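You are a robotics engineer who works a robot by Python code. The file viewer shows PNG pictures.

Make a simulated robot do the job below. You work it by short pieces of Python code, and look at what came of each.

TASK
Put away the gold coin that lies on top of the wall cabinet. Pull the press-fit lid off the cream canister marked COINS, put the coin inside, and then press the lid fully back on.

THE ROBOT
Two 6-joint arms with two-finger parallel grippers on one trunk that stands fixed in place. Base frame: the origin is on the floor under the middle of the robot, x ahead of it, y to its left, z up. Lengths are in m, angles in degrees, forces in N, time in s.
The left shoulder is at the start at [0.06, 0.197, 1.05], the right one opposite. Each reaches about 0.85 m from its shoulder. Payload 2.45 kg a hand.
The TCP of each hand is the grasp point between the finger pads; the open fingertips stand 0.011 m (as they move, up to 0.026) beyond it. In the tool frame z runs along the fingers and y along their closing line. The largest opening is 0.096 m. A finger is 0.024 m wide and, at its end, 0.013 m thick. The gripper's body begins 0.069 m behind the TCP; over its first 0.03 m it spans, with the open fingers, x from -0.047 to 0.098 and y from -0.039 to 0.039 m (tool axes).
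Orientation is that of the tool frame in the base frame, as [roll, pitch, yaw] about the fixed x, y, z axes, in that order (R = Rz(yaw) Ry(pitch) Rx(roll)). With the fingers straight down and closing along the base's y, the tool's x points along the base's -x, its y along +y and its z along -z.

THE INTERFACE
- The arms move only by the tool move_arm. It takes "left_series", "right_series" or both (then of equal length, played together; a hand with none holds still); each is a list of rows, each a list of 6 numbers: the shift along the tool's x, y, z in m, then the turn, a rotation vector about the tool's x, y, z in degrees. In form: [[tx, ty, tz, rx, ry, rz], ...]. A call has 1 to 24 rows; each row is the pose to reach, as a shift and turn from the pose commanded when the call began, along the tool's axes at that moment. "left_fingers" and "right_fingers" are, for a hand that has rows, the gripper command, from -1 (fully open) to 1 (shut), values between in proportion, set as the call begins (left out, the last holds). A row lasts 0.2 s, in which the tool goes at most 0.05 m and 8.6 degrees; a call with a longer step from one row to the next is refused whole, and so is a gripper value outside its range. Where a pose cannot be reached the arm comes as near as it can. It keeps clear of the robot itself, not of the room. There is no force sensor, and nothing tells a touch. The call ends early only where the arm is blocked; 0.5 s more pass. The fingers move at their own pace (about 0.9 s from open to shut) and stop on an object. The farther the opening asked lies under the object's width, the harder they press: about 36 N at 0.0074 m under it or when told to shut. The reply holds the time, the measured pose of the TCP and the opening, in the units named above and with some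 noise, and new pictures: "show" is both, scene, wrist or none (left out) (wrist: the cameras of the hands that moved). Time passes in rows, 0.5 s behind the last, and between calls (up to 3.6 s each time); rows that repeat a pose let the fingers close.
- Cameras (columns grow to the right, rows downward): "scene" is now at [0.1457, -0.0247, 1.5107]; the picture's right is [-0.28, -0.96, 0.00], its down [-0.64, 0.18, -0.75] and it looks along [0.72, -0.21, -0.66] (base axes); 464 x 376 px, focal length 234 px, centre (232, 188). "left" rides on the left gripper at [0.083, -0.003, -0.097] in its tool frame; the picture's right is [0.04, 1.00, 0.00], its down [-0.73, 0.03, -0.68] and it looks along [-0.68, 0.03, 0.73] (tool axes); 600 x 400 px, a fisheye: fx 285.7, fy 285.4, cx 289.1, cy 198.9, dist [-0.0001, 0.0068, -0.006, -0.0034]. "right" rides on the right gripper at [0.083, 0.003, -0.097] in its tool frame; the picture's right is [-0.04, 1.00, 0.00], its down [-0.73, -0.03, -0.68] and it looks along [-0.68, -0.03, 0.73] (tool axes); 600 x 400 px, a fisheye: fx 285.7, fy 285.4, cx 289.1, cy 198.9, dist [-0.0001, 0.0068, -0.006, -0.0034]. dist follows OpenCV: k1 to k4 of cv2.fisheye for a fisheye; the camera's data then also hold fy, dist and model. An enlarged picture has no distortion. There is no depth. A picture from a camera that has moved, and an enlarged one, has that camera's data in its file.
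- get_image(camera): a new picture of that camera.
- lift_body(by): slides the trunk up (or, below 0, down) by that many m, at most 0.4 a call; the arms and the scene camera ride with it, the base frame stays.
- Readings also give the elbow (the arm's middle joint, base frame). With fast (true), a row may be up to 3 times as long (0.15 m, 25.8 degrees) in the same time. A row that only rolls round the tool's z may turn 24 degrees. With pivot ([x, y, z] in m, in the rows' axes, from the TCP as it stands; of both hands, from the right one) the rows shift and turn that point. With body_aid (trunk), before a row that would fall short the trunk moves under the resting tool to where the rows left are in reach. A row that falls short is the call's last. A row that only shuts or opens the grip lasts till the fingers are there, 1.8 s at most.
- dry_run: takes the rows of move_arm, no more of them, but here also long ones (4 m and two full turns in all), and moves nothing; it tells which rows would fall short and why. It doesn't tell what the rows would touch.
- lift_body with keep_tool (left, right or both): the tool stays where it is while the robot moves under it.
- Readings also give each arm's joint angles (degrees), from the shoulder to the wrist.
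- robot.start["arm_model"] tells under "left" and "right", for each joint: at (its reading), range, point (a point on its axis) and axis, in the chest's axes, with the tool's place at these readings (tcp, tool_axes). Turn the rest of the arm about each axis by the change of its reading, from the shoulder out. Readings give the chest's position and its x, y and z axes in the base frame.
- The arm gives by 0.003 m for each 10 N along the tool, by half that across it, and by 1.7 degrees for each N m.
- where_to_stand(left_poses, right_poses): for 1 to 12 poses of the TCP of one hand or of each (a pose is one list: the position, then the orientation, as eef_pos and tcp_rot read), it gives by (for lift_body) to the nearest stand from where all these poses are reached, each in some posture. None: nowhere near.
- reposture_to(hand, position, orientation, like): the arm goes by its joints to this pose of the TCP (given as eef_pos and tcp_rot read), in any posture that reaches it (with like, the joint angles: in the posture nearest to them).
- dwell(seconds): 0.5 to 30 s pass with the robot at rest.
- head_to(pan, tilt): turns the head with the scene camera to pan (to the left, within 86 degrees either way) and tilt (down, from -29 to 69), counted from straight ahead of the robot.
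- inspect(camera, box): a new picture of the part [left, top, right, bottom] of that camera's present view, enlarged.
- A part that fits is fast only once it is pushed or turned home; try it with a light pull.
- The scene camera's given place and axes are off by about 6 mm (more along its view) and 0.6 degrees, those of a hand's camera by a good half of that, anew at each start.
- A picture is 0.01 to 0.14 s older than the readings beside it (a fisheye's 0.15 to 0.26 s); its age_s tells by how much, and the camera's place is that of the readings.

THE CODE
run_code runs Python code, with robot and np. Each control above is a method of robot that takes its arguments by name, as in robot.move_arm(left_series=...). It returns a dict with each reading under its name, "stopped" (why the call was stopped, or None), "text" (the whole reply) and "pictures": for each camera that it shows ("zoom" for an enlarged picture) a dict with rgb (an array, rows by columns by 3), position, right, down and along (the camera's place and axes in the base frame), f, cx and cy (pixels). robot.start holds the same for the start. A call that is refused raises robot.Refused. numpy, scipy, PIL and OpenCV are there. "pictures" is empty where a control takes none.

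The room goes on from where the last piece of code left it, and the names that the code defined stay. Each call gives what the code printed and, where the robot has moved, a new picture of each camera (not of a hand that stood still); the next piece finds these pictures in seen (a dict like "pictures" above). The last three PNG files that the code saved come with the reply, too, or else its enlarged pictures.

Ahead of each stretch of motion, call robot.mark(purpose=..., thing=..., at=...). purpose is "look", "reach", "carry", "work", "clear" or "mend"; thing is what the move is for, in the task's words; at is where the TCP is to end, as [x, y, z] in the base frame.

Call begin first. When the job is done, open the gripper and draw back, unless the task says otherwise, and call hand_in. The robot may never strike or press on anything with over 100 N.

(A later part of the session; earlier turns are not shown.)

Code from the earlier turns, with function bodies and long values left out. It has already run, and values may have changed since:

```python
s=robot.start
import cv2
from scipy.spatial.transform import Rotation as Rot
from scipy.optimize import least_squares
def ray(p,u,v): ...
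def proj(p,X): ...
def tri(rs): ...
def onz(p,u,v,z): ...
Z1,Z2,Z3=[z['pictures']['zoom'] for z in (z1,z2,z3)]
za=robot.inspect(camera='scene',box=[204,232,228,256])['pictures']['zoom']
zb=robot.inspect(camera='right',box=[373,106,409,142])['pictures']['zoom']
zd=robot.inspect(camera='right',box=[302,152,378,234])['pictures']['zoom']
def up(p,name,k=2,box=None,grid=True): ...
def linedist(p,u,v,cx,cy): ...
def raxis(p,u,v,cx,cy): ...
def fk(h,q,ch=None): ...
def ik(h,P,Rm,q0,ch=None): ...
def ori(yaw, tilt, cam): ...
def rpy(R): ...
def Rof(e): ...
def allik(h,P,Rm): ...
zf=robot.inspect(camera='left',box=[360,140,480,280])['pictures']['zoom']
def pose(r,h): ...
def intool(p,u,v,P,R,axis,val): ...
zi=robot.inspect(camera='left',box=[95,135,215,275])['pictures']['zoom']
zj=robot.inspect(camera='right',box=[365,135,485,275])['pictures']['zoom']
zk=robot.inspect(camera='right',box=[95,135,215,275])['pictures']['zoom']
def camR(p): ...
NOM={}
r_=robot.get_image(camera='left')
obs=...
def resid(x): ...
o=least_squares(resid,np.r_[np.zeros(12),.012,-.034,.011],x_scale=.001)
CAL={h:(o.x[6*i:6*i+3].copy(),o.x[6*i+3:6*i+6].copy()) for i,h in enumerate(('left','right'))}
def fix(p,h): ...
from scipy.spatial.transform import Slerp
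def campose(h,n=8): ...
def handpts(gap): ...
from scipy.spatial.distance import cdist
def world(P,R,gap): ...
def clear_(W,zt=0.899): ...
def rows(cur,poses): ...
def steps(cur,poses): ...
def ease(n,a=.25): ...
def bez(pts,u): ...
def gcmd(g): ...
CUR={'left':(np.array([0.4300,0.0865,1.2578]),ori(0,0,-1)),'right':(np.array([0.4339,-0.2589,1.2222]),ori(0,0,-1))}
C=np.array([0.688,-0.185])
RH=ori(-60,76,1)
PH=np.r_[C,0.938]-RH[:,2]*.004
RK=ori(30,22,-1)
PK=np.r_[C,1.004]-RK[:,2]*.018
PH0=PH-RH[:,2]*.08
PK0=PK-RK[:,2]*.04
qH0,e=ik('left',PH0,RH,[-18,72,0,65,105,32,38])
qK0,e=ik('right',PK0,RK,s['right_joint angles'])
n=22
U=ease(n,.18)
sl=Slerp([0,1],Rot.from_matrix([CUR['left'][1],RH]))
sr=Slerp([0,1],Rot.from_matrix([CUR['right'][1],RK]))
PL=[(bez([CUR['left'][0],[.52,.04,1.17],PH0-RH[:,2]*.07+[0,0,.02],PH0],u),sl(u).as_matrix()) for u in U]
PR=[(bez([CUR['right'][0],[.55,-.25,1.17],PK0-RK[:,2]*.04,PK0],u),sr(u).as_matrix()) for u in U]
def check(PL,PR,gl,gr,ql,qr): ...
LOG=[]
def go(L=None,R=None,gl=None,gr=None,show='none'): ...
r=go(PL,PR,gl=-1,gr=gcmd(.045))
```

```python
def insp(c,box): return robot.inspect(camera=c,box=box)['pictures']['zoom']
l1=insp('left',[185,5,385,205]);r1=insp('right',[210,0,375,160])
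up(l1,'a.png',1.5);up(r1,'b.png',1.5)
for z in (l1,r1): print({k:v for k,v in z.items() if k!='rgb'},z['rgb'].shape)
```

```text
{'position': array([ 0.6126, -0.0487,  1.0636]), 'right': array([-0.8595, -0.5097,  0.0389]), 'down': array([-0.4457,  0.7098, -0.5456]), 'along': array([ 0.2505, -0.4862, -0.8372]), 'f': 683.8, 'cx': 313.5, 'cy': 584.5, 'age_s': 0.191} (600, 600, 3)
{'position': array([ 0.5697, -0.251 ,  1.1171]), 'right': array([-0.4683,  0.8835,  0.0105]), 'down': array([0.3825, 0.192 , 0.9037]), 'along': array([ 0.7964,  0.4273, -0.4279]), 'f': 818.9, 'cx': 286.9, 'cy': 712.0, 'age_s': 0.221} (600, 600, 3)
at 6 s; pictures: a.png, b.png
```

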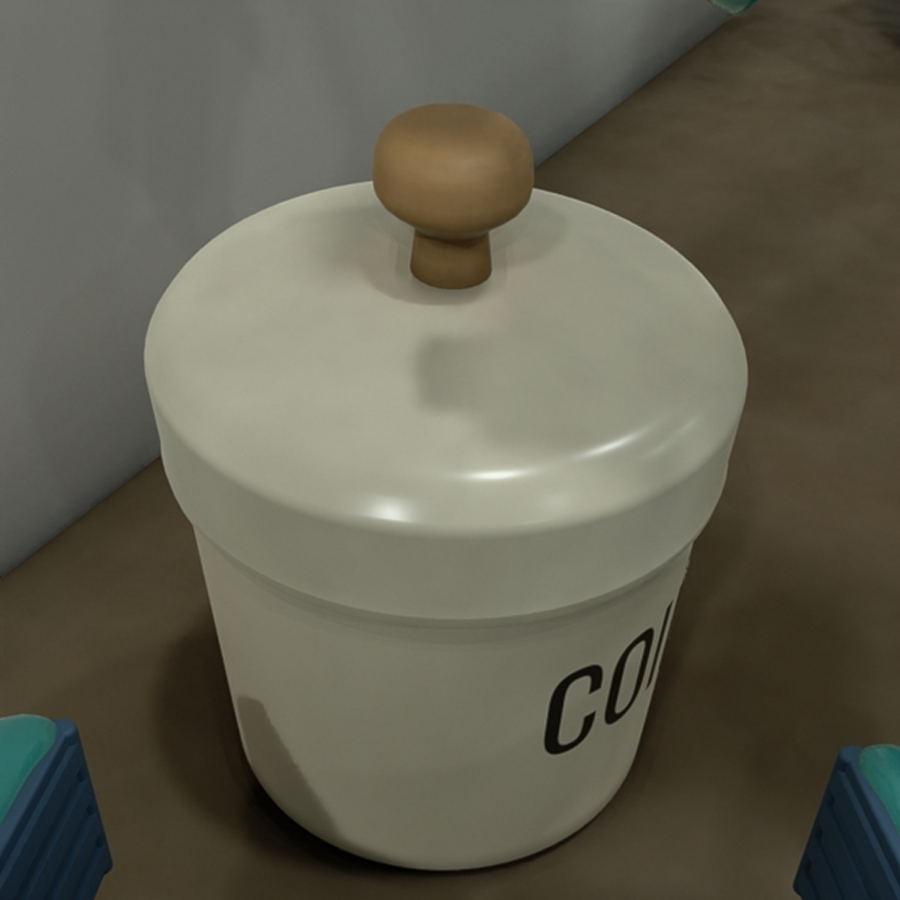

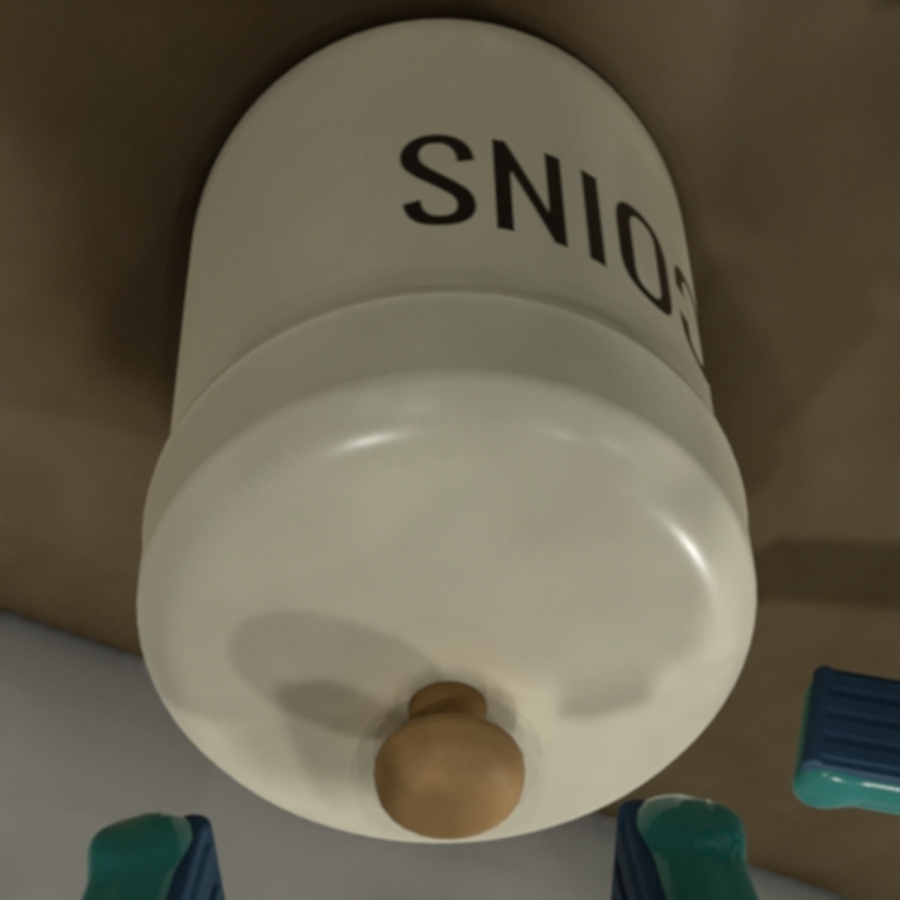

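```python
f=lambda q,k=1.5:((q[0]+.5)/k-.5,(q[1]+.5)/k-.5)
D2={'left':dict(p=l1,sil=[(198,545),(220,650),(243,750),(690,550),(665,655),(640,745)],bot=[(270,797),(330,843),(390,865),(445,870),(510,862),(570,835),(615,795)],
 sb=[(190,519),(240,565),(310,598),(380,614),(450,619),(530,614),(610,593),(690,540)],ls=[(150,395),(160,450),(740,410),(729,460)],kn=(453,170),kw=[(373,168),(535,172)],stem=(451,289)),
 'right':dict(p=r1,sil=[(191,250),(181,335),(173,415),(685,240),(698,320),(711,400)],bot=[(222,150),(280,79),(360,32),(443,18),(520,33),(600,80),(655,145)],
 sb=[(180,420),(240,358),(320,314),(390,295),(450,291),(530,300),(620,332),(700,397)],ls=[(143,525),(747,510)],kn=(449,775),kw=[(374,775),(525,773)],stem=(448,681))}
for usefix in (0,1):
  def res(x):
    cx,cy,Rb,Rl=x[:4];r=[]
    for i,(h,d) in enumerate(D2.items()):
        p=fix(d['p'],h) if usefix else d['p'];z0,zs=x[4+2*i:6+2*i]
        r+=[linedist(p,*f(q),cx,cy)-Rb for q in d['sil']]
        r+=[linedist(p,*f(q),cx,cy)-Rl for q in d['ls']]
        r+=[np.hypot(*(onz(p,*f(q),z0+0.002)[:2]-[cx,cy]))-(Rb-0.001) for q in d['bot']]
        r+=[np.hypot(*(onz(p,*f(q),zs)[:2]-[cx,cy]))-Rl for q in d['sb']]
    return r
  o=least_squares(res,[.69,-.185,.042,.044,.9,.967,.9,.967]);print(o.x,np.abs(o.fun).max())
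  ps={h:(fix(d['p'],h) if usefix else d['p']) for h,d in D2.items()}
  print(' knob',tri([ray(ps[h],*f(d['kn'])) for h,d in D2.items()]))
  for h,d in D2.items():
    cx,cy=o.x[:2];p=ps[h];dd=np.array([cx,cy])-p['position'][:2];dd/=np.linalg.norm(dd)
    print('  ',h,raxis(p,*f(d['kn']),cx,cy),[round(linedist(p,*f(q),cx,cy),4) for q in d['kw']],raxis(p,*f(d['stem']),*(np.array([cx,cy])-dd*.0056)))
    Rt=camR(d['p'])@NOM[h][1].T;Pt=d['p']['position']-Rt@NOM[h][0]
    print('   tool pos by cam',Pt,'axis in tool y',(Rt.T@(np.r_[cx,cy,.938 if h=='left' else 1.004]-Pt)))
```

```text
[ 0.6917 -0.1821  0.0438  0.0459  0.8913  0.9621  0.8981  0.9683] 0.0006781758274475788
 knob (array([ 0.6922, -0.1811,  1.0017]), [0.0018, 0.0018])
   left [ 0.6916 -0.1822  0.9999] [np.float64(0.0106), np.float64(0.0111)] [ 0.6887 -0.1774  0.9871]
   tool pos by cam [ 0.647  -0.1141  0.9595] axis in tool y [-0.001  -0.0047  0.084 ]
   right [ 0.6917 -0.182   1.0047] [np.float64(0.0106), np.float64(0.0108)] [ 0.6867 -0.1847  0.9925]
   tool pos by cam [ 0.6694 -0.197   1.0584] axis in tool y [-0.0043  0.002   0.0605]
[ 0.6896 -0.1811  0.0425  0.0446  0.8993  0.9667  0.899   0.969 ] 0.0004899317473738354
 knob (array([ 0.6898, -0.1809,  1.0039]), [0.0004, 0.0004])
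   left [ 0.6897 -0.1811  1.0035] [np.float64(0.0104), np.float64(0.0107)] [ 0.6867 -0.1764  0.9912]
   tool pos by cam [ 0.647  -0.1141  0.9595] axis in tool y [-0.0015 -0.0034  0.0822]
   right [ 0.6896 -0.1811  1.0046] [np.float64(0.0104), np.float64(0.0105)] [ 0.6847 -0.1838  0.9929]
   tool pos by cam [ 0.6694 -0.197   1.0584] axis in tool y [-0.0031  0.0038  0.06  ]
at 6 s; pictures: none, as the robot has not moved
```

```python
C=np.array([0.6896,-0.1811])
PH=np.r_[C+[0,-.0003],0.9365]-RH[:,2]*.003
PK=np.r_[C+[-.0002,.0008],1.003]-RK@np.array([.002,0,.019])
n=8;U=ease(n,.35)
a=CUR['left'][0];b=CUR['right'][0]
PL=[(bez([a,PH-RH[:,2]*.065,PH-RH[:,2]*.03,PH],u),RH) for u in U]
PR=[(bez([b,PK-RK[:,2]*.02,PK],u),RK) for u in U]
check(PL[-1:],PR[-1:],.096,.045,r['left_joint angles'],r['right_joint angles'])
robot.mark(purpose='reach',thing='cream canister marked COINS (left hand) and its lid (right hand)',at=PH.round(4).tolist())
r=go(PL,PR)
```

```text
[ 0.688 -0.179  0.937] [-17.  72.  67. 107.  34.  36.] 0.0 (np.float64(0.014), np.float64(0.051), np.float64(0.003)) | [ -4.  47.  56. -11.  59. -26.] 0.0 (np.float64(0.095), np.float64(0.078), np.float64(0.002)) 0.016
stopped None t 7.5 chest [0.0007, 0.0006, 1.0482]
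left [ 0.6871 -0.1787  0.9385] err [-1.0446  0.1791  1.2742] rot [0.06 0.09 0.21] gap 0.096 [-17.1, 71.2, 0.0, 67.8, 107.6, 33.8, 35.4]
right [ 0.6851 -0.1822  1.0223] err [0.258  0.7316 0.9343] rot [-0.21 -0.01  0.03] gap 0.0454 [-3.8, 46.4, 0.0, 56.1, -11.2, 59.4, -25.5]
at 8 s; pictures: scene, right, left
```

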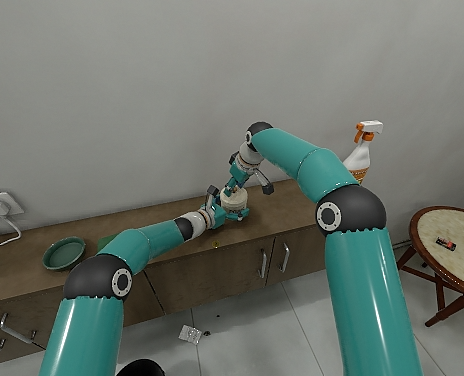

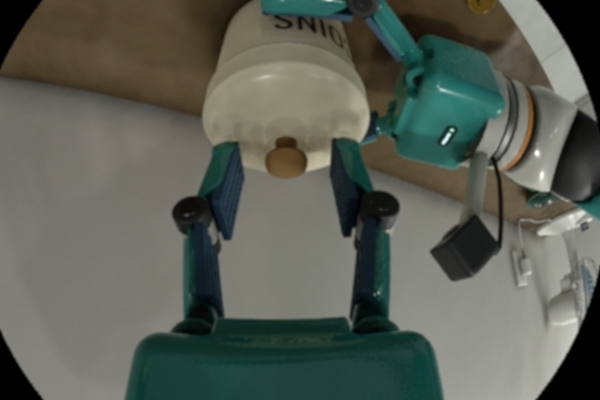

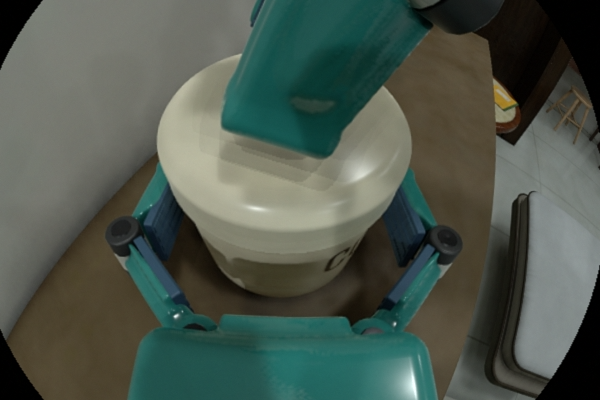

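```python
pre={c:seen[c] for c in seen}
robot.mark(purpose='reach',thing='cream canister marked COINS and the knob of its lid',at=PK.round(4).tolist())
r=go([CUR['left']],[CUR['right']],gl=1,gr=1)
l2=insp('left',[140,20,430,310]);r2=insp('right',[195,30,380,215])
```

```text
stopped None t 8.5 chest [0.0007, 0.0005, 1.0482]
left [ 0.6884 -0.1786  0.938 ] err [0.2554 0.2791 0.7742] rot [0.05 0.11 0.11] gap 0.085 [-17.1, 71.2, 0.0, 67.6, 107.3, 33.7, 35.7]
right [ 0.6858 -0.1823  1.0224] err [0.958  0.6316 1.0343] rot [-0.26  0.08  0.03] gap 0.0206 [-3.8, 46.7, 0.0, 55.5, -11.1, 59.8, -25.6]
at 9 s; pictures: scene, right, left, 033_zoom.png, 034_zoom.png
```

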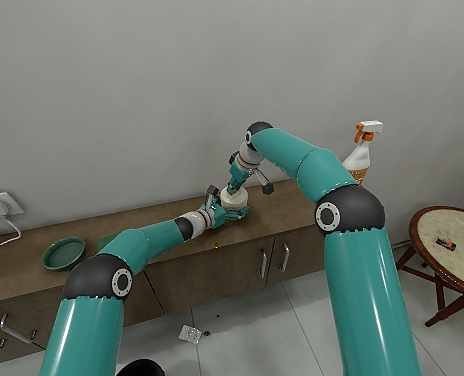

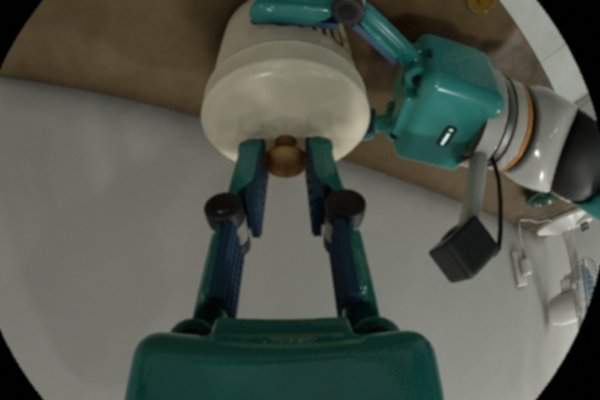

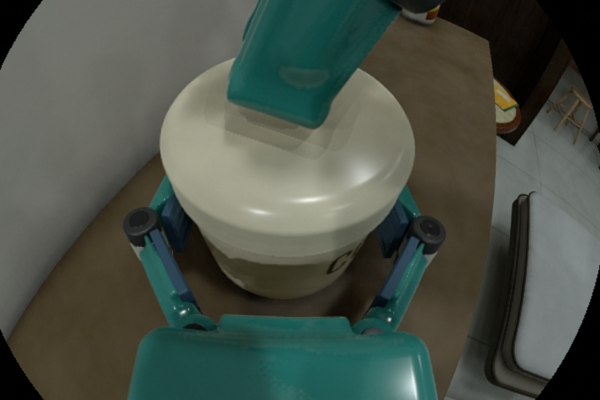

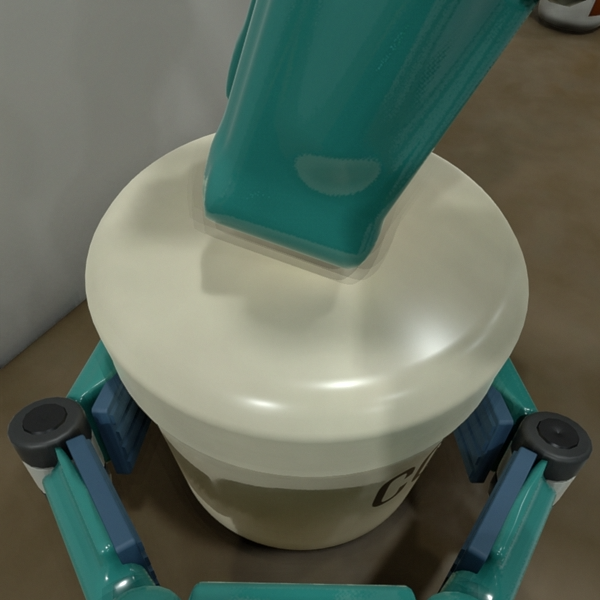

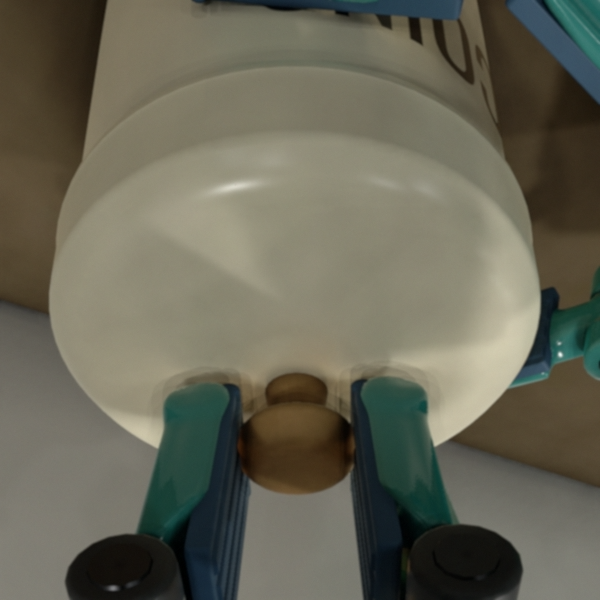

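```python
grip={c:seen[c] for c in seen}
Pup=PK+[0,0,.036]
robot.mark(purpose='work',thing='press-fit lid',at=Pup.round(4).tolist())
r=go(R=[(PK+[0,0,.036*u],RK) for u in ease(9,.4)])
l3=insp('left',[140,0,430,290]);r3=insp('right',[195,30,380,215])
```

```text
stopped None t 10.6 chest [0.0007, 0.0005, 1.0482]
left [ 0.6883 -0.1785  0.938 ] err [0.1554 0.3791 0.7742] rot [0.05 0.11 0.01] gap 0.085 [-17.1, 71.2, 0.0, 67.6, 107.3, 33.7, 35.7]
right [ 0.6854 -0.183   1.0591] err [ 0.558  -0.0684  1.7343] rot [-0.26  0.08 -0.07] gap 0.0206 [-5.2, 46.4, 0.0, 49.3, -10.9, 66.3, -25.5]
at 11 s; pictures: scene, right, 037_zoom.png, 038_zoom.png
```

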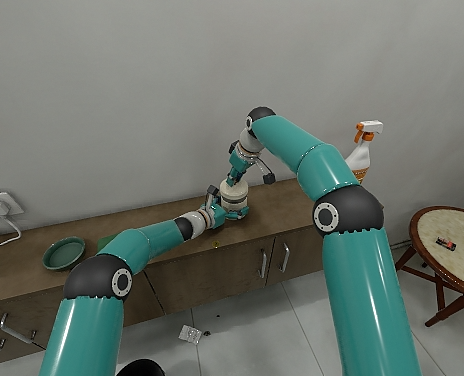

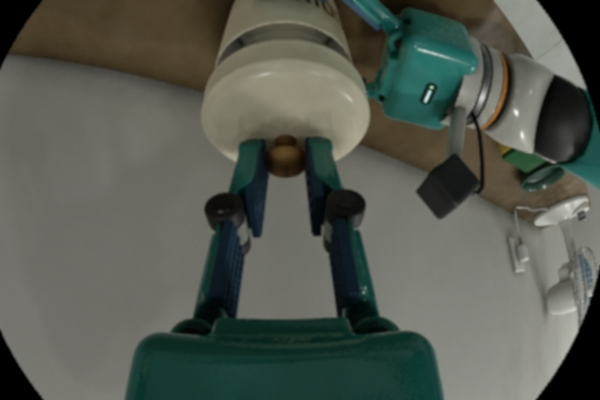

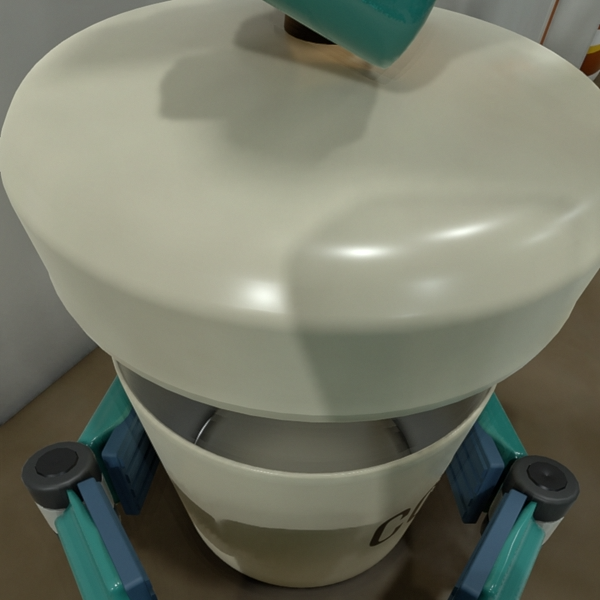

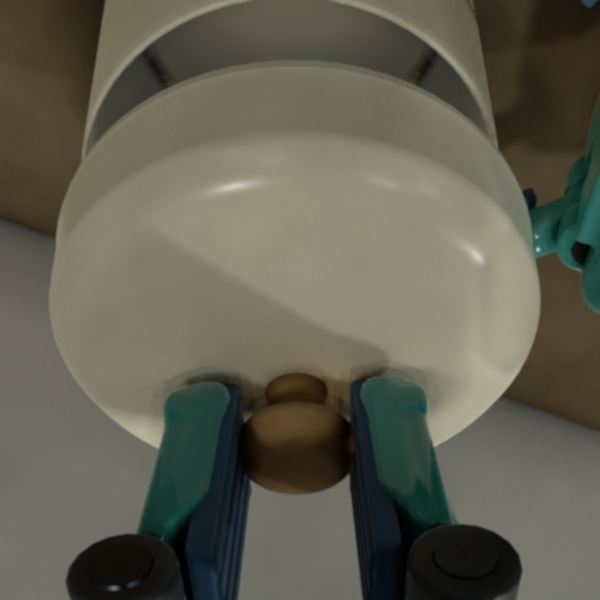

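```python
RC=ori(0,0,-1);COIN=np.array([.573,-.090,.899])
PC0=COIN+[0,0,.026+.04]
Pside=np.array([.668,-.295,1.062])
# call 1: left lets go and backs out, right carries the lid aside
n1=8
Pb=PH-RH[:,2]*.085+[0,0,.012]
UL=np.r_[0,0,ease(6,.4)]
PL1=[(bez([PH,PH-RH[:,2]*.05,Pb],u),RH) for u in UL]
PR1=[(bez([Pup,Pup+[0,-.03,.006],Pside],u),RK) for u in ease(n1,.35)]
check(PL1,PR1,.096,.021,r['left_joint angles'],r['right_joint angles'])
n2=20;sl=Slerp([0,1],Rot.from_matrix([RH,RC]))
PL2=[(bez([Pb,Pb+[-.03,.03,.03],PC0+[0,.005,.04],PC0],u),sl(u).as_matrix()) for u in ease(n2,.15)]
q,_=ik('left',Pb,RH,r['left_joint angles'])
check(PL2,[PR1[-1]]*n2,.06,.021,q,r['right_joint angles']);print(steps(PL1[-1],PL2))
print(robot.dry_run(left_series=rows(CUR['left'],PL1[-1:]+PL2+[(COIN+[0,0,.024],RC)]))['text'])
```

```text
[ 0.688 -0.179  0.937] [-17.  72.  67. 107.  34.  36.] 0.0 (np.float64(0.014), np.float64(0.051), np.float64(0.003)) | [ -5.  47.  49. -11.  66. -26.] 0.0 (np.float64(0.13), np.float64(0.083), np.float64(0.037)) 0.036
[ 0.688 -0.179  0.937] [-17.  72.  67. 107.  34.  36.] 0.0 (np.float64(0.014), np.float64(0.051), np.float64(0.003)) | [ -4.  46.  49. -10.  67. -27.] 0.0 (np.float64(0.131), np.float64(0.084), np.float64(0.038)) 0.043
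[ 0.685 -0.174  0.939] [-17.  71.  68. 108.  34.  35.] 0.0 (np.float64(0.015), np.float64(0.054), np.float64(0.003)) | [ -3.  46.  49. -10.  67. -28.] 0.0 (np.float64(0.133), np.float64(0.085), np.float64(0.04)) 0.06
[ 0.677 -0.16   0.943] [-16.  68.  73. 109.  36.  32.] 0.0 (np.float64(0.02), np.float64(0.061), np.float64(0.004)) | [ -1.  45.  49.  -9.  68. -30.] 0.0 (np.float64(0.134), np.float64(0.088), np.float64(0.041)) 0.085
[ 0.666 -0.14   0.951] [-14.  64.  80. 111.  37.  29.] 0.0 (np.float64(0.028), np.float64(0.073), np.float64(0.014)) | [  1.  44.  49.  -8.  68. -33.] 0.0 (np.float64(0.135), np.float64(0.091), np.float64(0.043)) 0.097
[ 0.655 -0.121  0.961] [-13.  60.  85. 111.  38.  27.] 0.0 (np.float64(0.038), np.float64(0.084), np.float64(0.029)) | [  4.  43.  49.  -7.  69. -36.] 0.0 (np.float64(0.135), np.float64(0.096), np.float64(0.054)) 0.122
[ 0.649 -0.111  0.967] [-12.  58.  88. 111.  39.  26.] 0.0 (np.float64(0.044), np.float64(0.09), np.float64(0.039)) | [  5.  43.  48.  -7.  69. -38.] 0.0 (np.float64(0.135), np.float64(0.099), np.float64(0.061)) 0.141
[ 0.647 -0.107  0.97 ] [-12.  57.  89. 111.  39.  26.] 0.0 (np.float64(0.046), np.float64(0.092), np.float64(0.042)) | [  6.  43.  48.  -7.  69. -38.] 0.0 (np.float64(0.134), np.float64(0.1), np.float64(0.064)) 0.148
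[ 0.646 -0.107  0.971] [-12.  57.  88. 109.  39.  27.] 0.0 (np.float64(0.048), np.float64(0.102), np.float64(0.022)) | [  6.  43.  48.  -7.  69. -38.] 0.0 (np.float64(0.134), np.float64(0.1), np.float64(0.064)) 0.143
[ 0.643 -0.104  0.973] [-12.  57.  87. 102.  39.  30.] 0.0 (np.float64(0.053), np.float64(0.105), np.float64(0.023)) | [  6.  43.  48.  -7.  69. -38.] 0.0 (np.float64(0.134), np.float64(0.1), np.float64(0.064)) 0.147
[ 0.639 -0.1    0.977] [-11.  56.  85.  91.  39.  36.] 0.0 (np.float64(0.055), np.float64(0.111), np.float64(0.024)) | [  6.  43.  48.  -7.  69. -38.] 0.0 (np.float64(0.134), np.float64(0.1), np.float64(0.064)) 0.155
[ 0.633 -0.097  0.981] [-11.  55.  82.  78.  40.  42.] 0.0 (np.float64(0.055), np.float64(0.117), np.float64(0.026)) | [  6.  43.  48.  -7.  69. -38.] 0.0 (np.float64(0.134), np.float64(0.1), np.float64(0.064)) 0.16
[ 0.627 -0.093  0.985] [-11.  55.  78.  66.  42.  47.] 0.0 (np.float64(0.056), np.float64(0.123), np.float64(0.026)) | [  6.  43.  48.  -7.  69. -38.] 0.0 (np.float64(0.134), np.float64(0.1), np.float64(0.064)) 0.158
[ 0.621 -0.091  0.988] [-12.  55.  75.  56.  46.  52.] 0.0 (np.float64(0.056), np.float64(0.129), np.float64(0.026)) | [  6.  43.  48.  -7.  69. -38.] 0.0 (np.float64(0.134), np.float64(0.1), np.float64(0.064)) 0.155
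[ 0.615 -0.089  0.99 ] [-12.  55.  71.  47.  49.  54.] 0.0 (np.float64(0.056), np.float64(0.132), np.float64(0.028)) | [  6.  43.  48.  -7.  69. -38.] 0.0 (np.float64(0.134), np.float64(0.1), np.float64(0.064)) 0.152
[ 0.61  -0.087  0.992] [-13.  56.  67.  39.  53.  56.] 0.0 (np.float64(0.055), np.float64(0.137), np.float64(0.031)) | [  6.  43.  48.  -7.  69. -38.] 0.0 (np.float64(0.134), np.float64(0.1), np.float64(0.064)) 0.151
[ 0.604 -0.086  0.993] [-15.  56.  63.  32.  58.  57.] 0.0 (np.float64(0.055), np.float64(0.139), np.float64(0.035)) | [  6.  43.  48.  -7.  69. -38.] 0.0 (np.float64(0.134), np.float64(0.1), np.float64(0.064)) 0.15
[ 0.599 -0.086  0.994] [-16.  57.  59.  26.  62.  57.] 0.0 (np.float64(0.055), np.float64(0.138), np.float64(0.039)) | [  6.  43.  48.  -7.  69. -38.] 0.0 (np.float64(0.134), np.float64(0.1), np.float64(0.064)) 0.151
[ 0.594 -0.085  0.993] [-18.  59.  56.  21.  66.  56.] 0.0 (np.float64(0.054), np.float64(0.135), np.float64(0.041)) | [  6.  43.  48.  -7.  69. -38.] 0.0 (np.float64(0.134), np.float64(0.1), np.float64(0.064)) 0.153
[ 0.589 -0.085  0.992] [-20.  60.  52.  15.  70.  54.] 0.0 (np.float64(0.054), np.float64(0.134), np.float64(0.045)) | [  6.  43.  48.  -7.  69. -38.] 0.0 (np.float64(0.134), np.float64(0.1), np.float64(0.064)) 0.156
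[ 0.585 -0.086  0.99 ] [-21.  61.  49.  10.  73.  52.] 0.0 (np.float64(0.053), np.float64(0.134), np.float64(0.048)) | [  6.  43.  48.  -7.  69. -38.] 0.0 (np.float64(0.134), np.float64(0.1), np.float64(0.064)) 0.159
[ 0.581 -0.086  0.988] [-23.  63.  46.   5.  76.  50.] 0.0 (np.float64(0.052), np.float64(0.137), np.float64(0.052)) | [  6.  43.  48.  -7.  69. -38.] 0.0 (np.float64(0.134), np.float64(0.1), np.float64(0.064)) 0.162
[ 0.578 -0.087  0.984] [-25.  64.  44.   0.  79.  47.] 0.0 (np.float64(0.051), np.float64(0.143), np.float64(0.057)) | [  6.  43.  48.  -7.  69. -38.] 0.0 (np.float64(0.134), np.float64(0.1), np.float64(0.064)) 0.159
[ 0.576 -0.088  0.98 ] [-27.  65.  42.  -5.  80.  44.] 0.0 (np.float64(0.049), np.float64(0.151), np.float64(0.057)) | [  6.  43.  48.  -7.  69. -38.] 0.0 (np.float64(0.134), np.float64(0.1), np.float64(0.064)) 0.157
[ 0.574 -0.089  0.975] [-29.  66.  42. -10.  81.  41.] 0.0 (np.float64(0.047), np.float64(0.159), np.float64(0.058)) | [  6.  43.  48.  -7.  69. -38.] 0.0 (np.float64(0.134), np.float64(0.1), np.float64(0.064)) 0.148
[ 0.573 -0.089  0.969] [-31.  67.  42. -14.  82.  38.] 0.0 (np.float64(0.045), np.float64(0.167), np.float64(0.06)) | [  6.  43.  48.  -7.  69. -38.] 0.0 (np.float64(0.134), np.float64(0.1), np.float64(0.064)) 0.14
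[ 0.573 -0.09   0.966] [-31.  68.  42. -16.  81.  37.] 0.0 (np.float64(0.044), np.float64(0.173), np.float64(0.061)) | [  6.  43.  48.  -7.  69. -38.] 0.0 (np.float64(0.134), np.float64(0.1), np.float64(0.064)) 0.134
[ 0.573 -0.09   0.965] [-32.  68.  42. -17.  81.  36.] 0.0 (np.float64(0.043), np.float64(0.175), np.float64(0.062)) | [  6.  43.  48.  -7.  69. -38.] 0.0 (np.float64(0.134), np.float64(0.1), np.float64(0.064)) 0.132
(np.float64(0.008078855293986241), np.float64(7.85835807184685))
every row is in reach
at 11 s; pictures: scene
```

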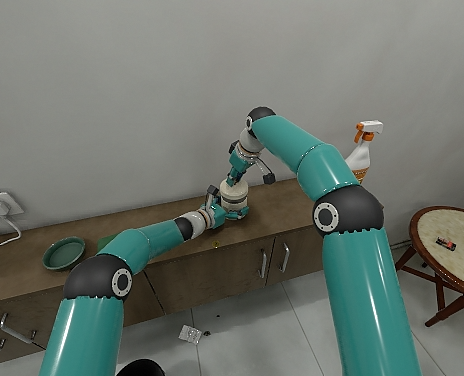

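```python
robot.mark(purpose='clear',thing='cream canister (left hand lets go; right hand holds the lid aside)',at=Pb.round(4).tolist())
r=go(PL1,PR1,gl=-1)
if r['stopped'] is None:
    l4=insp('left',[185,20,385,220])
    robot.mark(purpose='reach',thing='gold coin',at=(COIN+[0,0,.026]).round(4).tolist())
    r=go(L=PL2,gl=gcmd(.042))
    l5=insp('left',[210,50,370,210])
```

```text
stopped None t 12.7 chest [0.0008, 0.0001, 1.0488]
left [ 0.6463 -0.106   0.9709] err [-0.607   1.4535  1.1109] rot [0.1  0.23 0.12] gap 0.0957 [-12.2, 56.6, 0.0, 89.3, 111.2, 38.9, 26.1]
right [ 0.668  -0.2952  1.0632] err [ 0.  -0.2  1.2] rot [-0.18  0.13 -0.04] gap 0.0206 [5.8, 42.6, 0.0, 47.9, -6.8, 69.8, -38.0]
stopped None t 17.0 chest [0.0006, 0.0002, 1.0488]
left [ 0.5732 -0.0898  0.9668] err [0.2 0.2 1.8] rot [-0.3 -0.   0.1] gap 0.0416 [-31.8, 66.8, 0.0, 43.4, -16.9, 80.9, 36.2]
right [ 0.6678 -0.2951  1.0634] err [-0.2 -0.1  1.4] rot [-0.26  0.08 -0.07] gap 0.0206 [5.8, 42.6, 0.0, 47.9, -6.9, 69.8, -38.0]
at 17 s; pictures: scene, right, left, 043_zoom.png, 045_zoom.png
```

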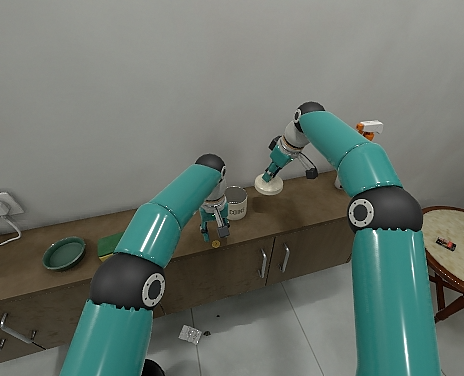

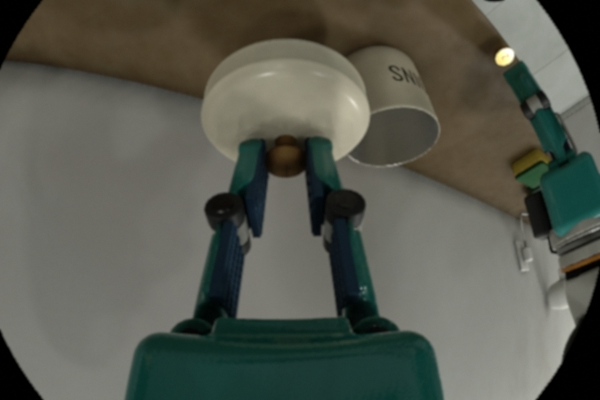

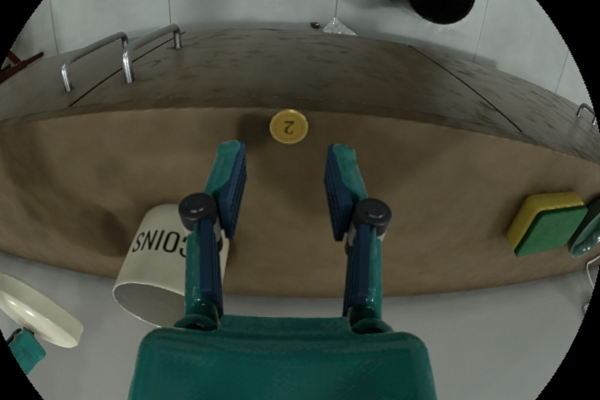

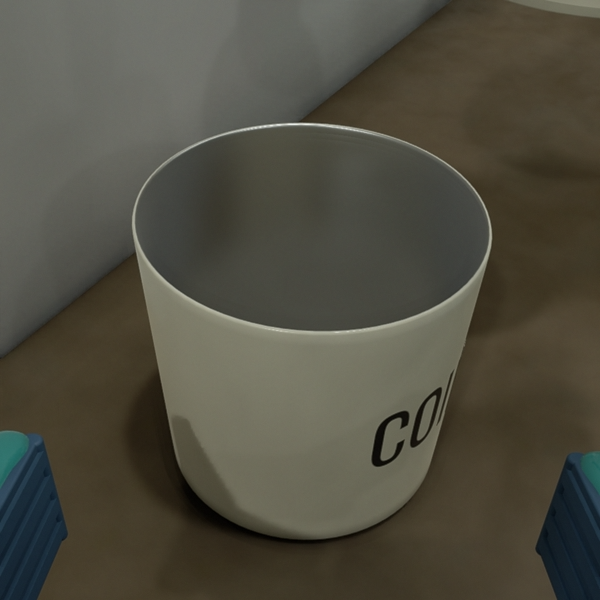

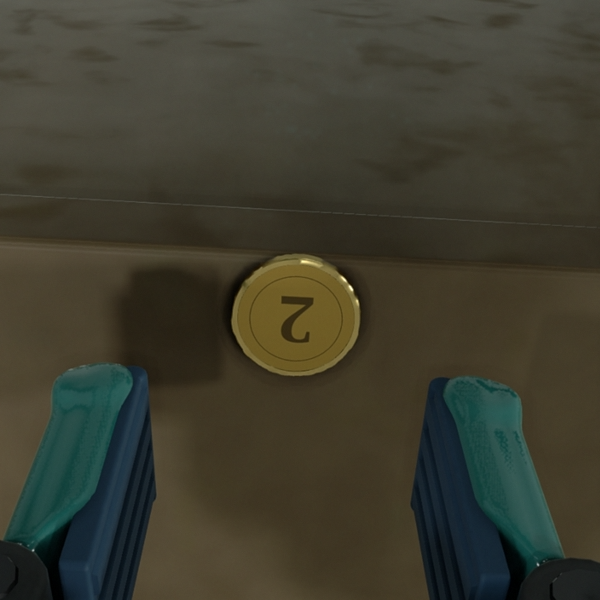

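```python
l6=insp('left',[259,97,319,157]);r6=insp('right',[475,30,555,110]);s6=insp('scene',[192,208,240,256])
F5=fix(l5,'left')
print('tri',tri([ray(F5,296.5,318.5),ray(fix(Z3,'left'),424,153.5),ray(fix(Z2,'right'),452.5,104)]))
print('tri',tri([ray(F5,296.5,318.5),ray(fix(Z2,'right'),452.5,104)]))
for z in (.899,.9015,.904):
    print(z,onz(F5,296.5,318.5,z),np.linalg.norm(onz(F5,232,316,z)-onz(F5,361,320,z)),onz(F5,100,246,z-.0025),onz(F5,500,267,z-.0025))
P,R=pose(r,'left')
for q,y in (((146,369),-.0208),((157,497),-.0208),((432,379),.0208),((411,507),.0208)): print(intool(F5,*q,P,R,1,y))
```

```text
tri (array([ 0.5723, -0.0891,  0.897 ]), [0.002, 0.0013, 0.0007])
tri (array([ 0.5733, -0.0889,  0.8965]), [0.0013, 0.0013])
0.899 [ 0.5735 -0.0889  0.899 ] 0.024192826301106665 [ 0.5621 -0.1249  0.8965] [ 0.5628 -0.0521  0.8965]
0.9015 [ 0.5722 -0.089   0.9015] 0.02381889768335503 [ 0.561  -0.1244  0.899 ] [ 0.5617 -0.0528  0.899 ]
0.904 [ 0.5708 -0.089   0.904 ] 0.0234449690656034 [ 0.5598 -0.1239  0.9015] [ 0.5605 -0.0534  0.9015]
[ 0.0144 -0.0208  0.0234]
[-0.0099 -0.0208  0.025 ]
[0.0116 0.0208 0.0281]
[-0.0133  0.0208  0.0287]
at 17 s; pictures: 047_zoom.png, 048_zoom.png, 049_zoom.png
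```

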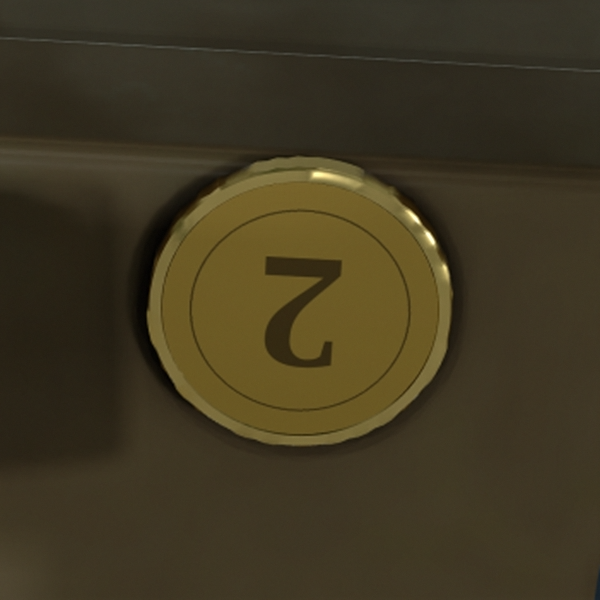

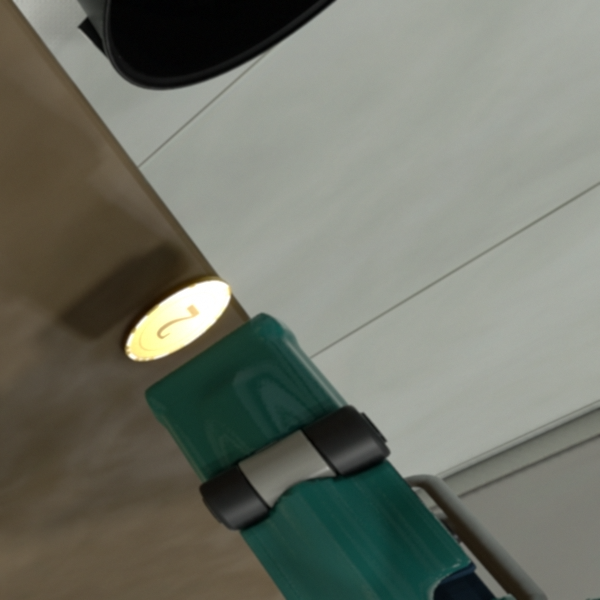

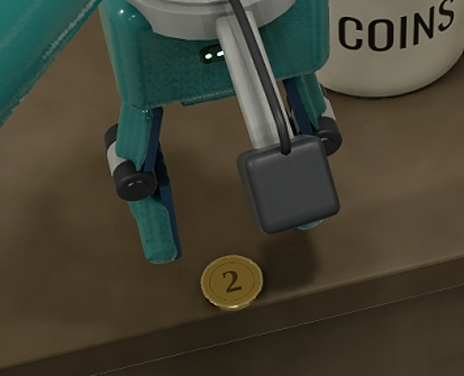

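```python
print('tri',tri([ray(F5,296.5,318.5),ray(fix(r6,'right'),178,319)]))
RC2=Rot.from_rotvec(np.radians([.2,0,0])).as_matrix()@RC
PC=np.array([.5730,-.0893,.9225])
a=CUR['left'][0]
us=[.1,.3,.53,.73,.87,.95,1.]
robot.mark(purpose='reach',thing='gold coin',at=PC.round(4).tolist())
r=go(L=[(a+(PC-a)*u,RC2) for u in us])
l7=insp('left',[220,95,360,235]);r7=insp('right',[465,20,555,110]);s7=insp('scene',[196,220,236,260])
```

```text
tri (array([ 0.5739, -0.0886,  0.9002]), [0.001, 0.001])
stopped None t 18.7 chest [0.0014, -0.0006, 1.0485]
left [ 0.5721 -0.0885  0.9251] err [-0.9  0.8  2.6] rot [-0.  -0.   0.1] gap 0.0416 [-30.7, 68.3, 0.0, 48.5, -18.0, 74.5, 37.3]
right [ 0.6689 -0.2943  1.0637] err [0.9 0.7 1.7] rot [-0.26  0.08  0.03] gap 0.0206 [5.8, 42.6, 0.0, 47.9, -6.9, 69.8, -38.0]
at 19 s; pictures: scene, left, 051_zoom.png, 052_zoom.png, 053_zoom.png
```

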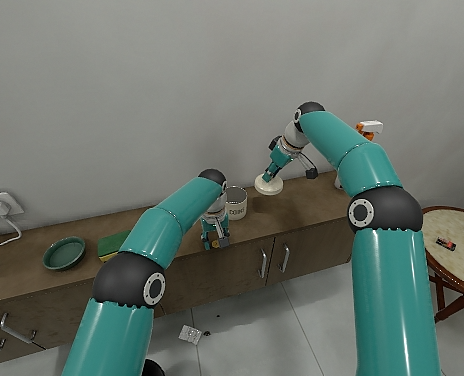

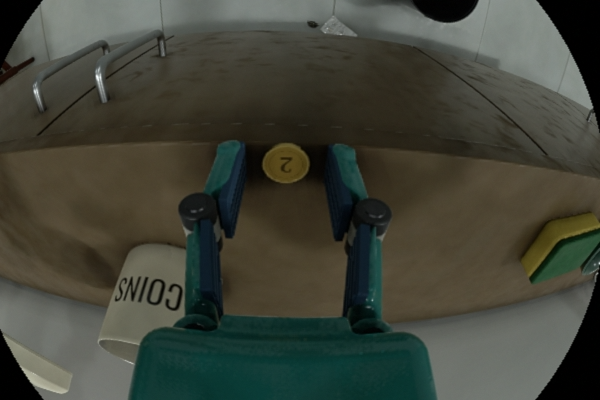

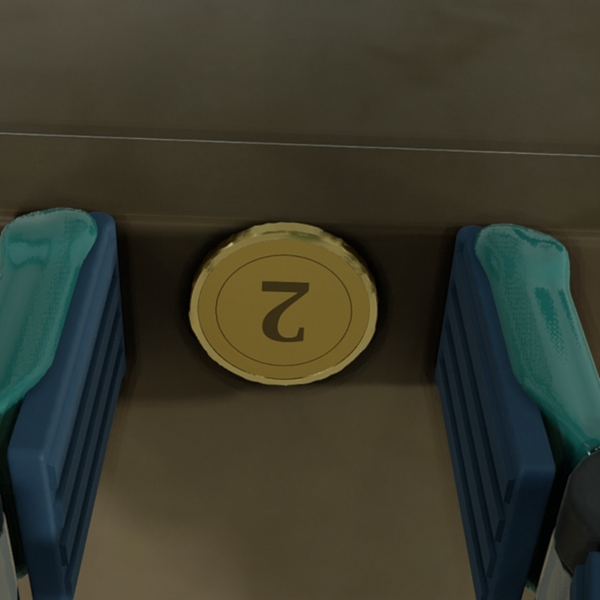

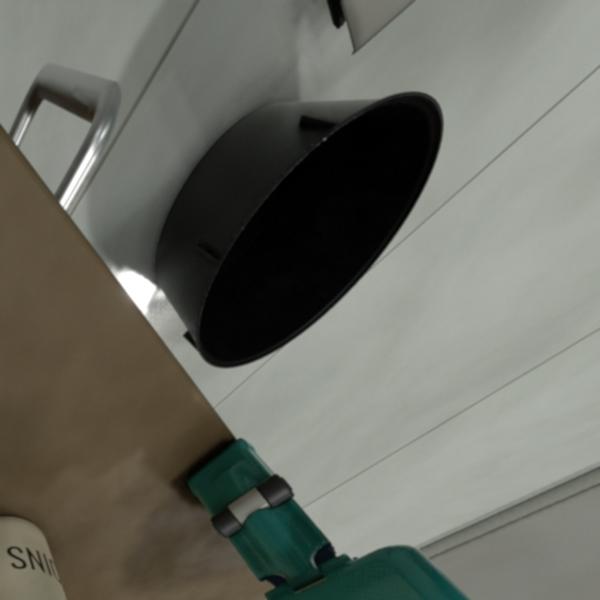

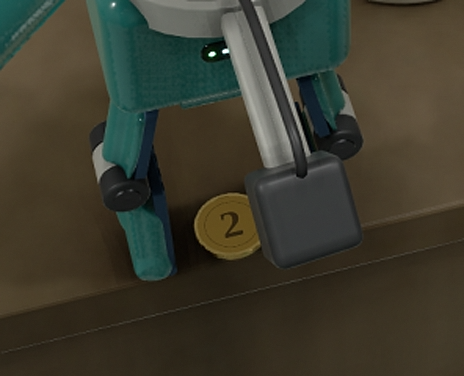

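```python
l8=insp('left',[256,133,316,193])
def ringfit(p,c0,a0,b0):
    g=cv2.GaussianBlur(p['rgb'].astype(np.float32).mean(2),(0,0),1.0);pts=[]
    from scipy.ndimage import map_coordinates
    for an in np.radians(np.arange(0,360,5)):
        t=np.linspace(.93,1.07,57);xs=c0[0]+a0*t*np.cos(an);ys=c0[1]+b0*t*np.sin(an)
        v=map_coordinates(g,[ys,xs],order=1);i=v.argmin();pts.append((xs[i],ys[i]))
    return np.array(pts)
p6=ringfit(l6,(300,310),110,100);p7=ringfit(l7,(284,310),68,55.5)
def circ(p,pts,z):
    X=np.array([onz(p,u,v,z)[:2] for u,v in pts])
    o=least_squares(lambda x:np.hypot(*(X-x[:2]).T)-x[2],np.r_[X.mean(0),.008],loss='soft_l1',f_scale=1e-4,x_scale=1e-3);return o.x,np.abs(o.fun).mean()
F6=fix(l6,'left');F7=fix(l7,'left');print(F6['position'],F7['position'])
for z in (.898,.900,.902,.904):
    a_,b_=circ(F6,p6,z),circ(F7,p7,z);print(z,a_[0]*1000,b_[0]*1000,a_[1]*1000,b_[1]*1000)
# fingertip corners: depth at which both pads' corners are one gap apart
for nm,qa,qb in (('near',(113,216),(460,228)),('far',(126,368),(435,378))):
    for z in (.897,.899,.901): 
        A,B=onz(F7,*qa,z),onz(F7,*qb,z);print(nm,z,A,B,np.linalg.norm(A-B).round(4))
for c_,rr in LOG[-3:]: print(fk('left',rr['left_joint angles'],np.array([.0007,.0002,1.0485]))[0]-c_['left'][0])
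```

```text
[ 0.4885 -0.0921  1.0607] [ 0.4874 -0.0915  1.0204]
0.898 [574.27   -89.0533   8.7003] [574.3047 -89.0262   8.7677] 0.02098604817430079 0.027244985631289576
0.9 [573.2154 -89.0906   8.5934] [572.8835 -89.0662   8.6244] 0.02072840675891359 0.026800850042806496
0.902 [572.1608 -89.1279   8.4865] [571.4622 -89.1061   8.4811] 0.020470752575782732 0.026356678905640685
0.904 [571.1061 -89.1652   8.3795] [570.0409 -89.1461   8.3377] 0.020213091104141614 0.025912375243325195
near 0.897 [ 0.5615 -0.1104  0.897 ] [ 0.5615 -0.0676  0.897 ] 0.0428
near 0.899 [ 0.5603 -0.1101  0.899 ] [ 0.5603 -0.068   0.899 ] 0.0421
near 0.901 [ 0.5591 -0.1098  0.901 ] [ 0.5591 -0.0684  0.901 ] 0.0414
far 0.897 [ 0.5851 -0.1102  0.897 ] [ 0.5853 -0.0678  0.897 ] 0.0424
far 0.899 [ 0.5835 -0.1099  0.899 ] [ 0.5837 -0.0681  0.899 ] 0.0417
far 0.901 [ 0.582  -0.1096  0.901 ] [ 0.5821 -0.0685  0.901 ] 0.041
[-0.0016  0.001   0.0039]
[-0.0015  0.      0.0045]
[-0.001  -0.0001  0.0046]
at 19 s; pictures: 055_zoom.png
```

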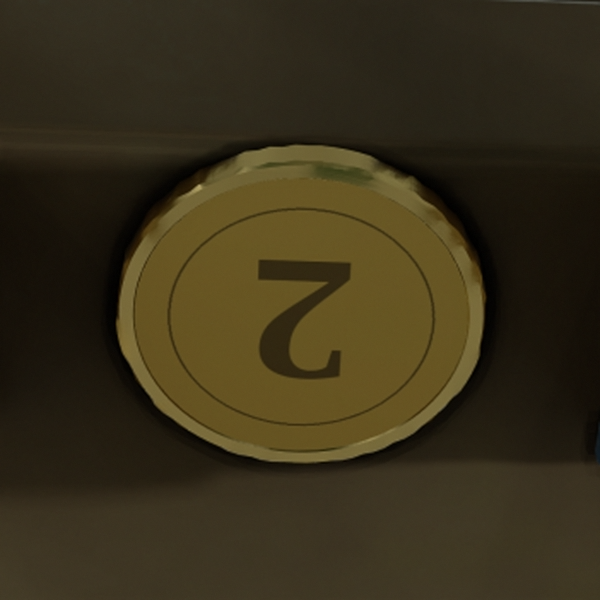

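```python
pb=ringfit(zb,(296,312),46,40)
def ringfit2(p,X,rho):
    from scipy.ndimage import map_coordinates
    g=cv2.GaussianBlur(p['rgb'].astype(np.float32).mean(2),(0,0),.8);pts=[]
    for an in np.radians(np.arange(0,360,5)):
        t=np.linspace(.88,1.12,97)*rho;W=X+np.stack([t*np.cos(an),t*np.sin(an),0*t],1);uv=proj(p,W)
        v=map_coordinates(g,[uv[:,1],uv[:,0]],order=3);pts.append(uv[v.argmin()])
    return np.array(pts)
for nm,p,c0 in (('zb',fix(zb,'right'),(296,312)),('za',za,(230.5,185.5)),('Z3',fix(Z3,'left'),(424,154.5))):
    X=onz(p,*c0,.9005);pts=ringfit2(p,X,.0085);x,e=circ(p,pts,.9005);X=np.r_[x[:2],.9005];pts=ringfit2(p,X,x[2]);x,e=circ(p,pts,.9005)
    print(nm,x*1000,e*1000,'d7',.1184*x[2]/.008481)
r8=insp('right',[478,70,528,120]);up(r6,'a.png',2,(100,200,400,500));up(r8,'b.png',1)
for z in (r6,r7,r8): print({k:v for k,v in z.items() if k!='rgb'})
```

```text
zb [570.2048 -90.9981   8.6593] 0.03174288952513552 d7 0.12088981908768238
za [571.5533 -96.4896   8.8166] 0.07373497410657576 d7 0.12308467826997702
Z3 [569.4752 -87.7706   8.6454] 0.029181730826113302 d7 0.12069452811382132
{'position': array([ 0.5693, -0.3484,  1.1232]), 'right': array([-0.468 ,  0.8837,  0.0126]), 'down': array([0.3853, 0.1913, 0.9027]), 'along': array([ 0.7953,  0.4273, -0.43  ]), 'f': 651.8, 'cx': -516.5, 'cy': 778.4, 'age_s': 0.193}
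{'position': array([ 0.5685, -0.3489,  1.1226]), 'right': array([-0.4679,  0.8837,  0.0126]), 'down': array([0.3842, 0.1906, 0.9033]), 'along': array([ 0.7959,  0.4275, -0.4287]), 'f': 338.5, 'cx': -126.1, 'cy': 725.8, 'age_s': 0.198}
{'position': array([ 0.5685, -0.3489,  1.1226]), 'right': array([-0.4679,  0.8837,  0.0126]), 'down': array([0.3842, 0.1906, 0.9033]), 'along': array([ 0.7959,  0.4275, -0.4287]), 'f': 1390.0, 'cx': -1116.1, 'cy': 996.6, 'age_s': 0.198}
at 19 s; pictures: a.png, b.png
```

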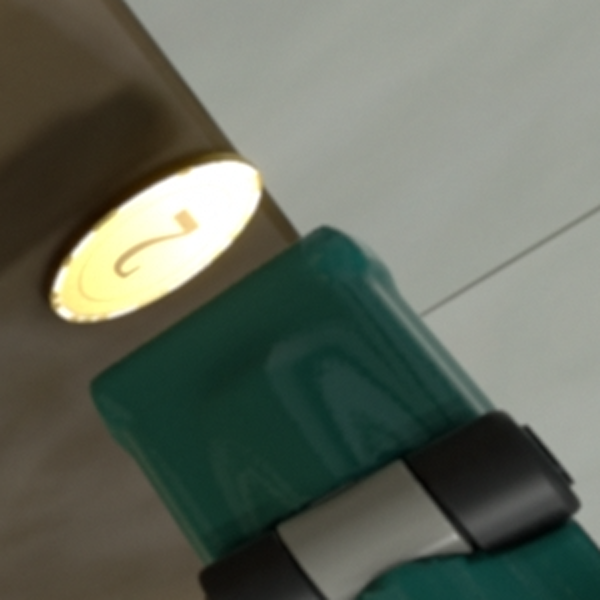

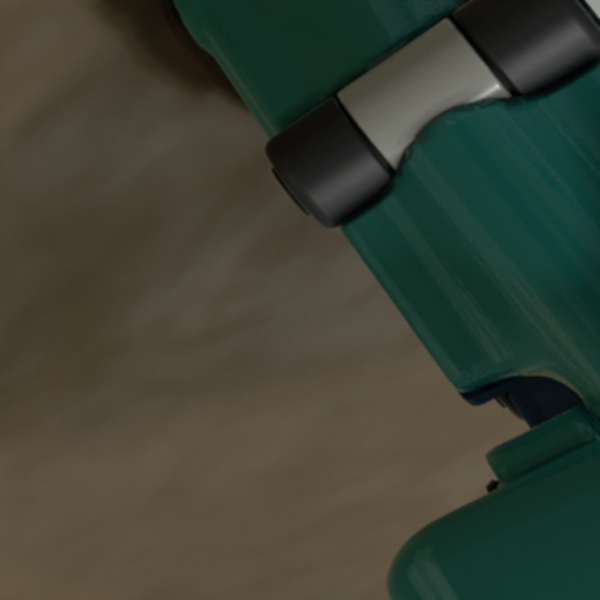

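```python
def ony(p,u,v,y):
    o,d=ray(p,u,v);return o+d*(y-o[1])/d[1]
A=fix(r6,'right');B=dict(fix(r8,'right'))
for k in ('position','right','down','along'): B[k]=A[k]
for qa,qb in (((238.3,463.8),(338,95)),((300.8,430.3),(447,17))):
    a_,b_=ony(A,*qa,-.124),ony(B,*qb,-.124);print(a_,b_,a_-b_)
print('tip',ony(A,200,352,-.111),ony(A,200,352,-.122))
r9=insp('right',[472,45,522,95])
```

```text
[ 0.5811 -0.124   0.9816] [ 0.5799 -0.124   0.9394] [0.0012 0.     0.0422]
[ 0.5705 -0.124   0.9819] [ 0.5694 -0.124   0.9391] [0.0012 0.     0.0428]
tip [ 0.5751 -0.111   0.9349] [ 0.5749 -0.122   0.9436]
at 19 s; pictures: 057_zoom.png
```

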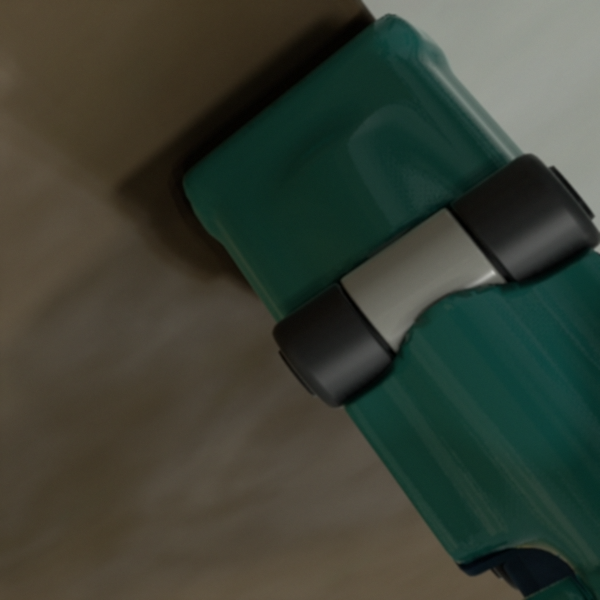

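```python
PC=PC+[.0012,.0002,-.005]
a=CUR['left'][0]
r=go(L=[(a+(PC-a)*u,RC2) for u in (.55,1.)])
r10=insp('right',[472,45,522,95]);l9=insp('left',[220,95,360,235])
def shift(A,B,box):
    a=A['rgb'].astype(np.float32).mean(2);b=B['rgb'].astype(np.float32).mean(2)
    t=a[box[1]:box[3],box[0]:box[2]];m=cv2.matchTemplate(b,t,cv2.TM_CCOEFF_NORMED);_,v,_,l=cv2.minMaxLoc(m);x,y=l
    dx=.5*(m[y,x-1]-m[y,x+1])/(m[y,x-1]-2*m[y,x]+m[y,x+1]);dy=.5*(m[y-1,x]-m[y+1,x])/(m[y-1,x]-2*m[y,x]+m[y+1,x])
    return np.array([x+dx-box[0],y+dy-box[1]]),v
d,v=shift(r9,r10,(330,200,510,350));print(d,v)
A=fix(r9,'right');print(ony(A,420+d[0],275+d[1],-.124)-ony(A,420,275,-.124))
F9=dict(fix(l9,'left'))
for k in ('position','right','down','along'): F9[k]=F7[k]
```

```text
stopped None t 19.4 chest [-0.0008, 0.0006, 1.0489]
left [ 0.5721 -0.0888  0.925 ] err [-2.1  0.3  7.5] rot [-0.1 -0.1  0.1] gap 0.042 [-30.6, 68.5, 0.0, 48.1, -17.9, 74.7, 37.2]
right [ 0.6661 -0.2944  1.0644] err [-1.9  0.6  2.4] rot [-0.21 -0.01  0.03] gap 0.0206 [5.8, 42.6, 0.0, 48.0, -6.9, 69.7, -38.0]
[-12.1324   2.4014] 0.9957074522972107
[ 0.0009 -0.     -0.0008]
at 19 s; pictures: scene, 059_zoom.png, 060_zoom.png
```

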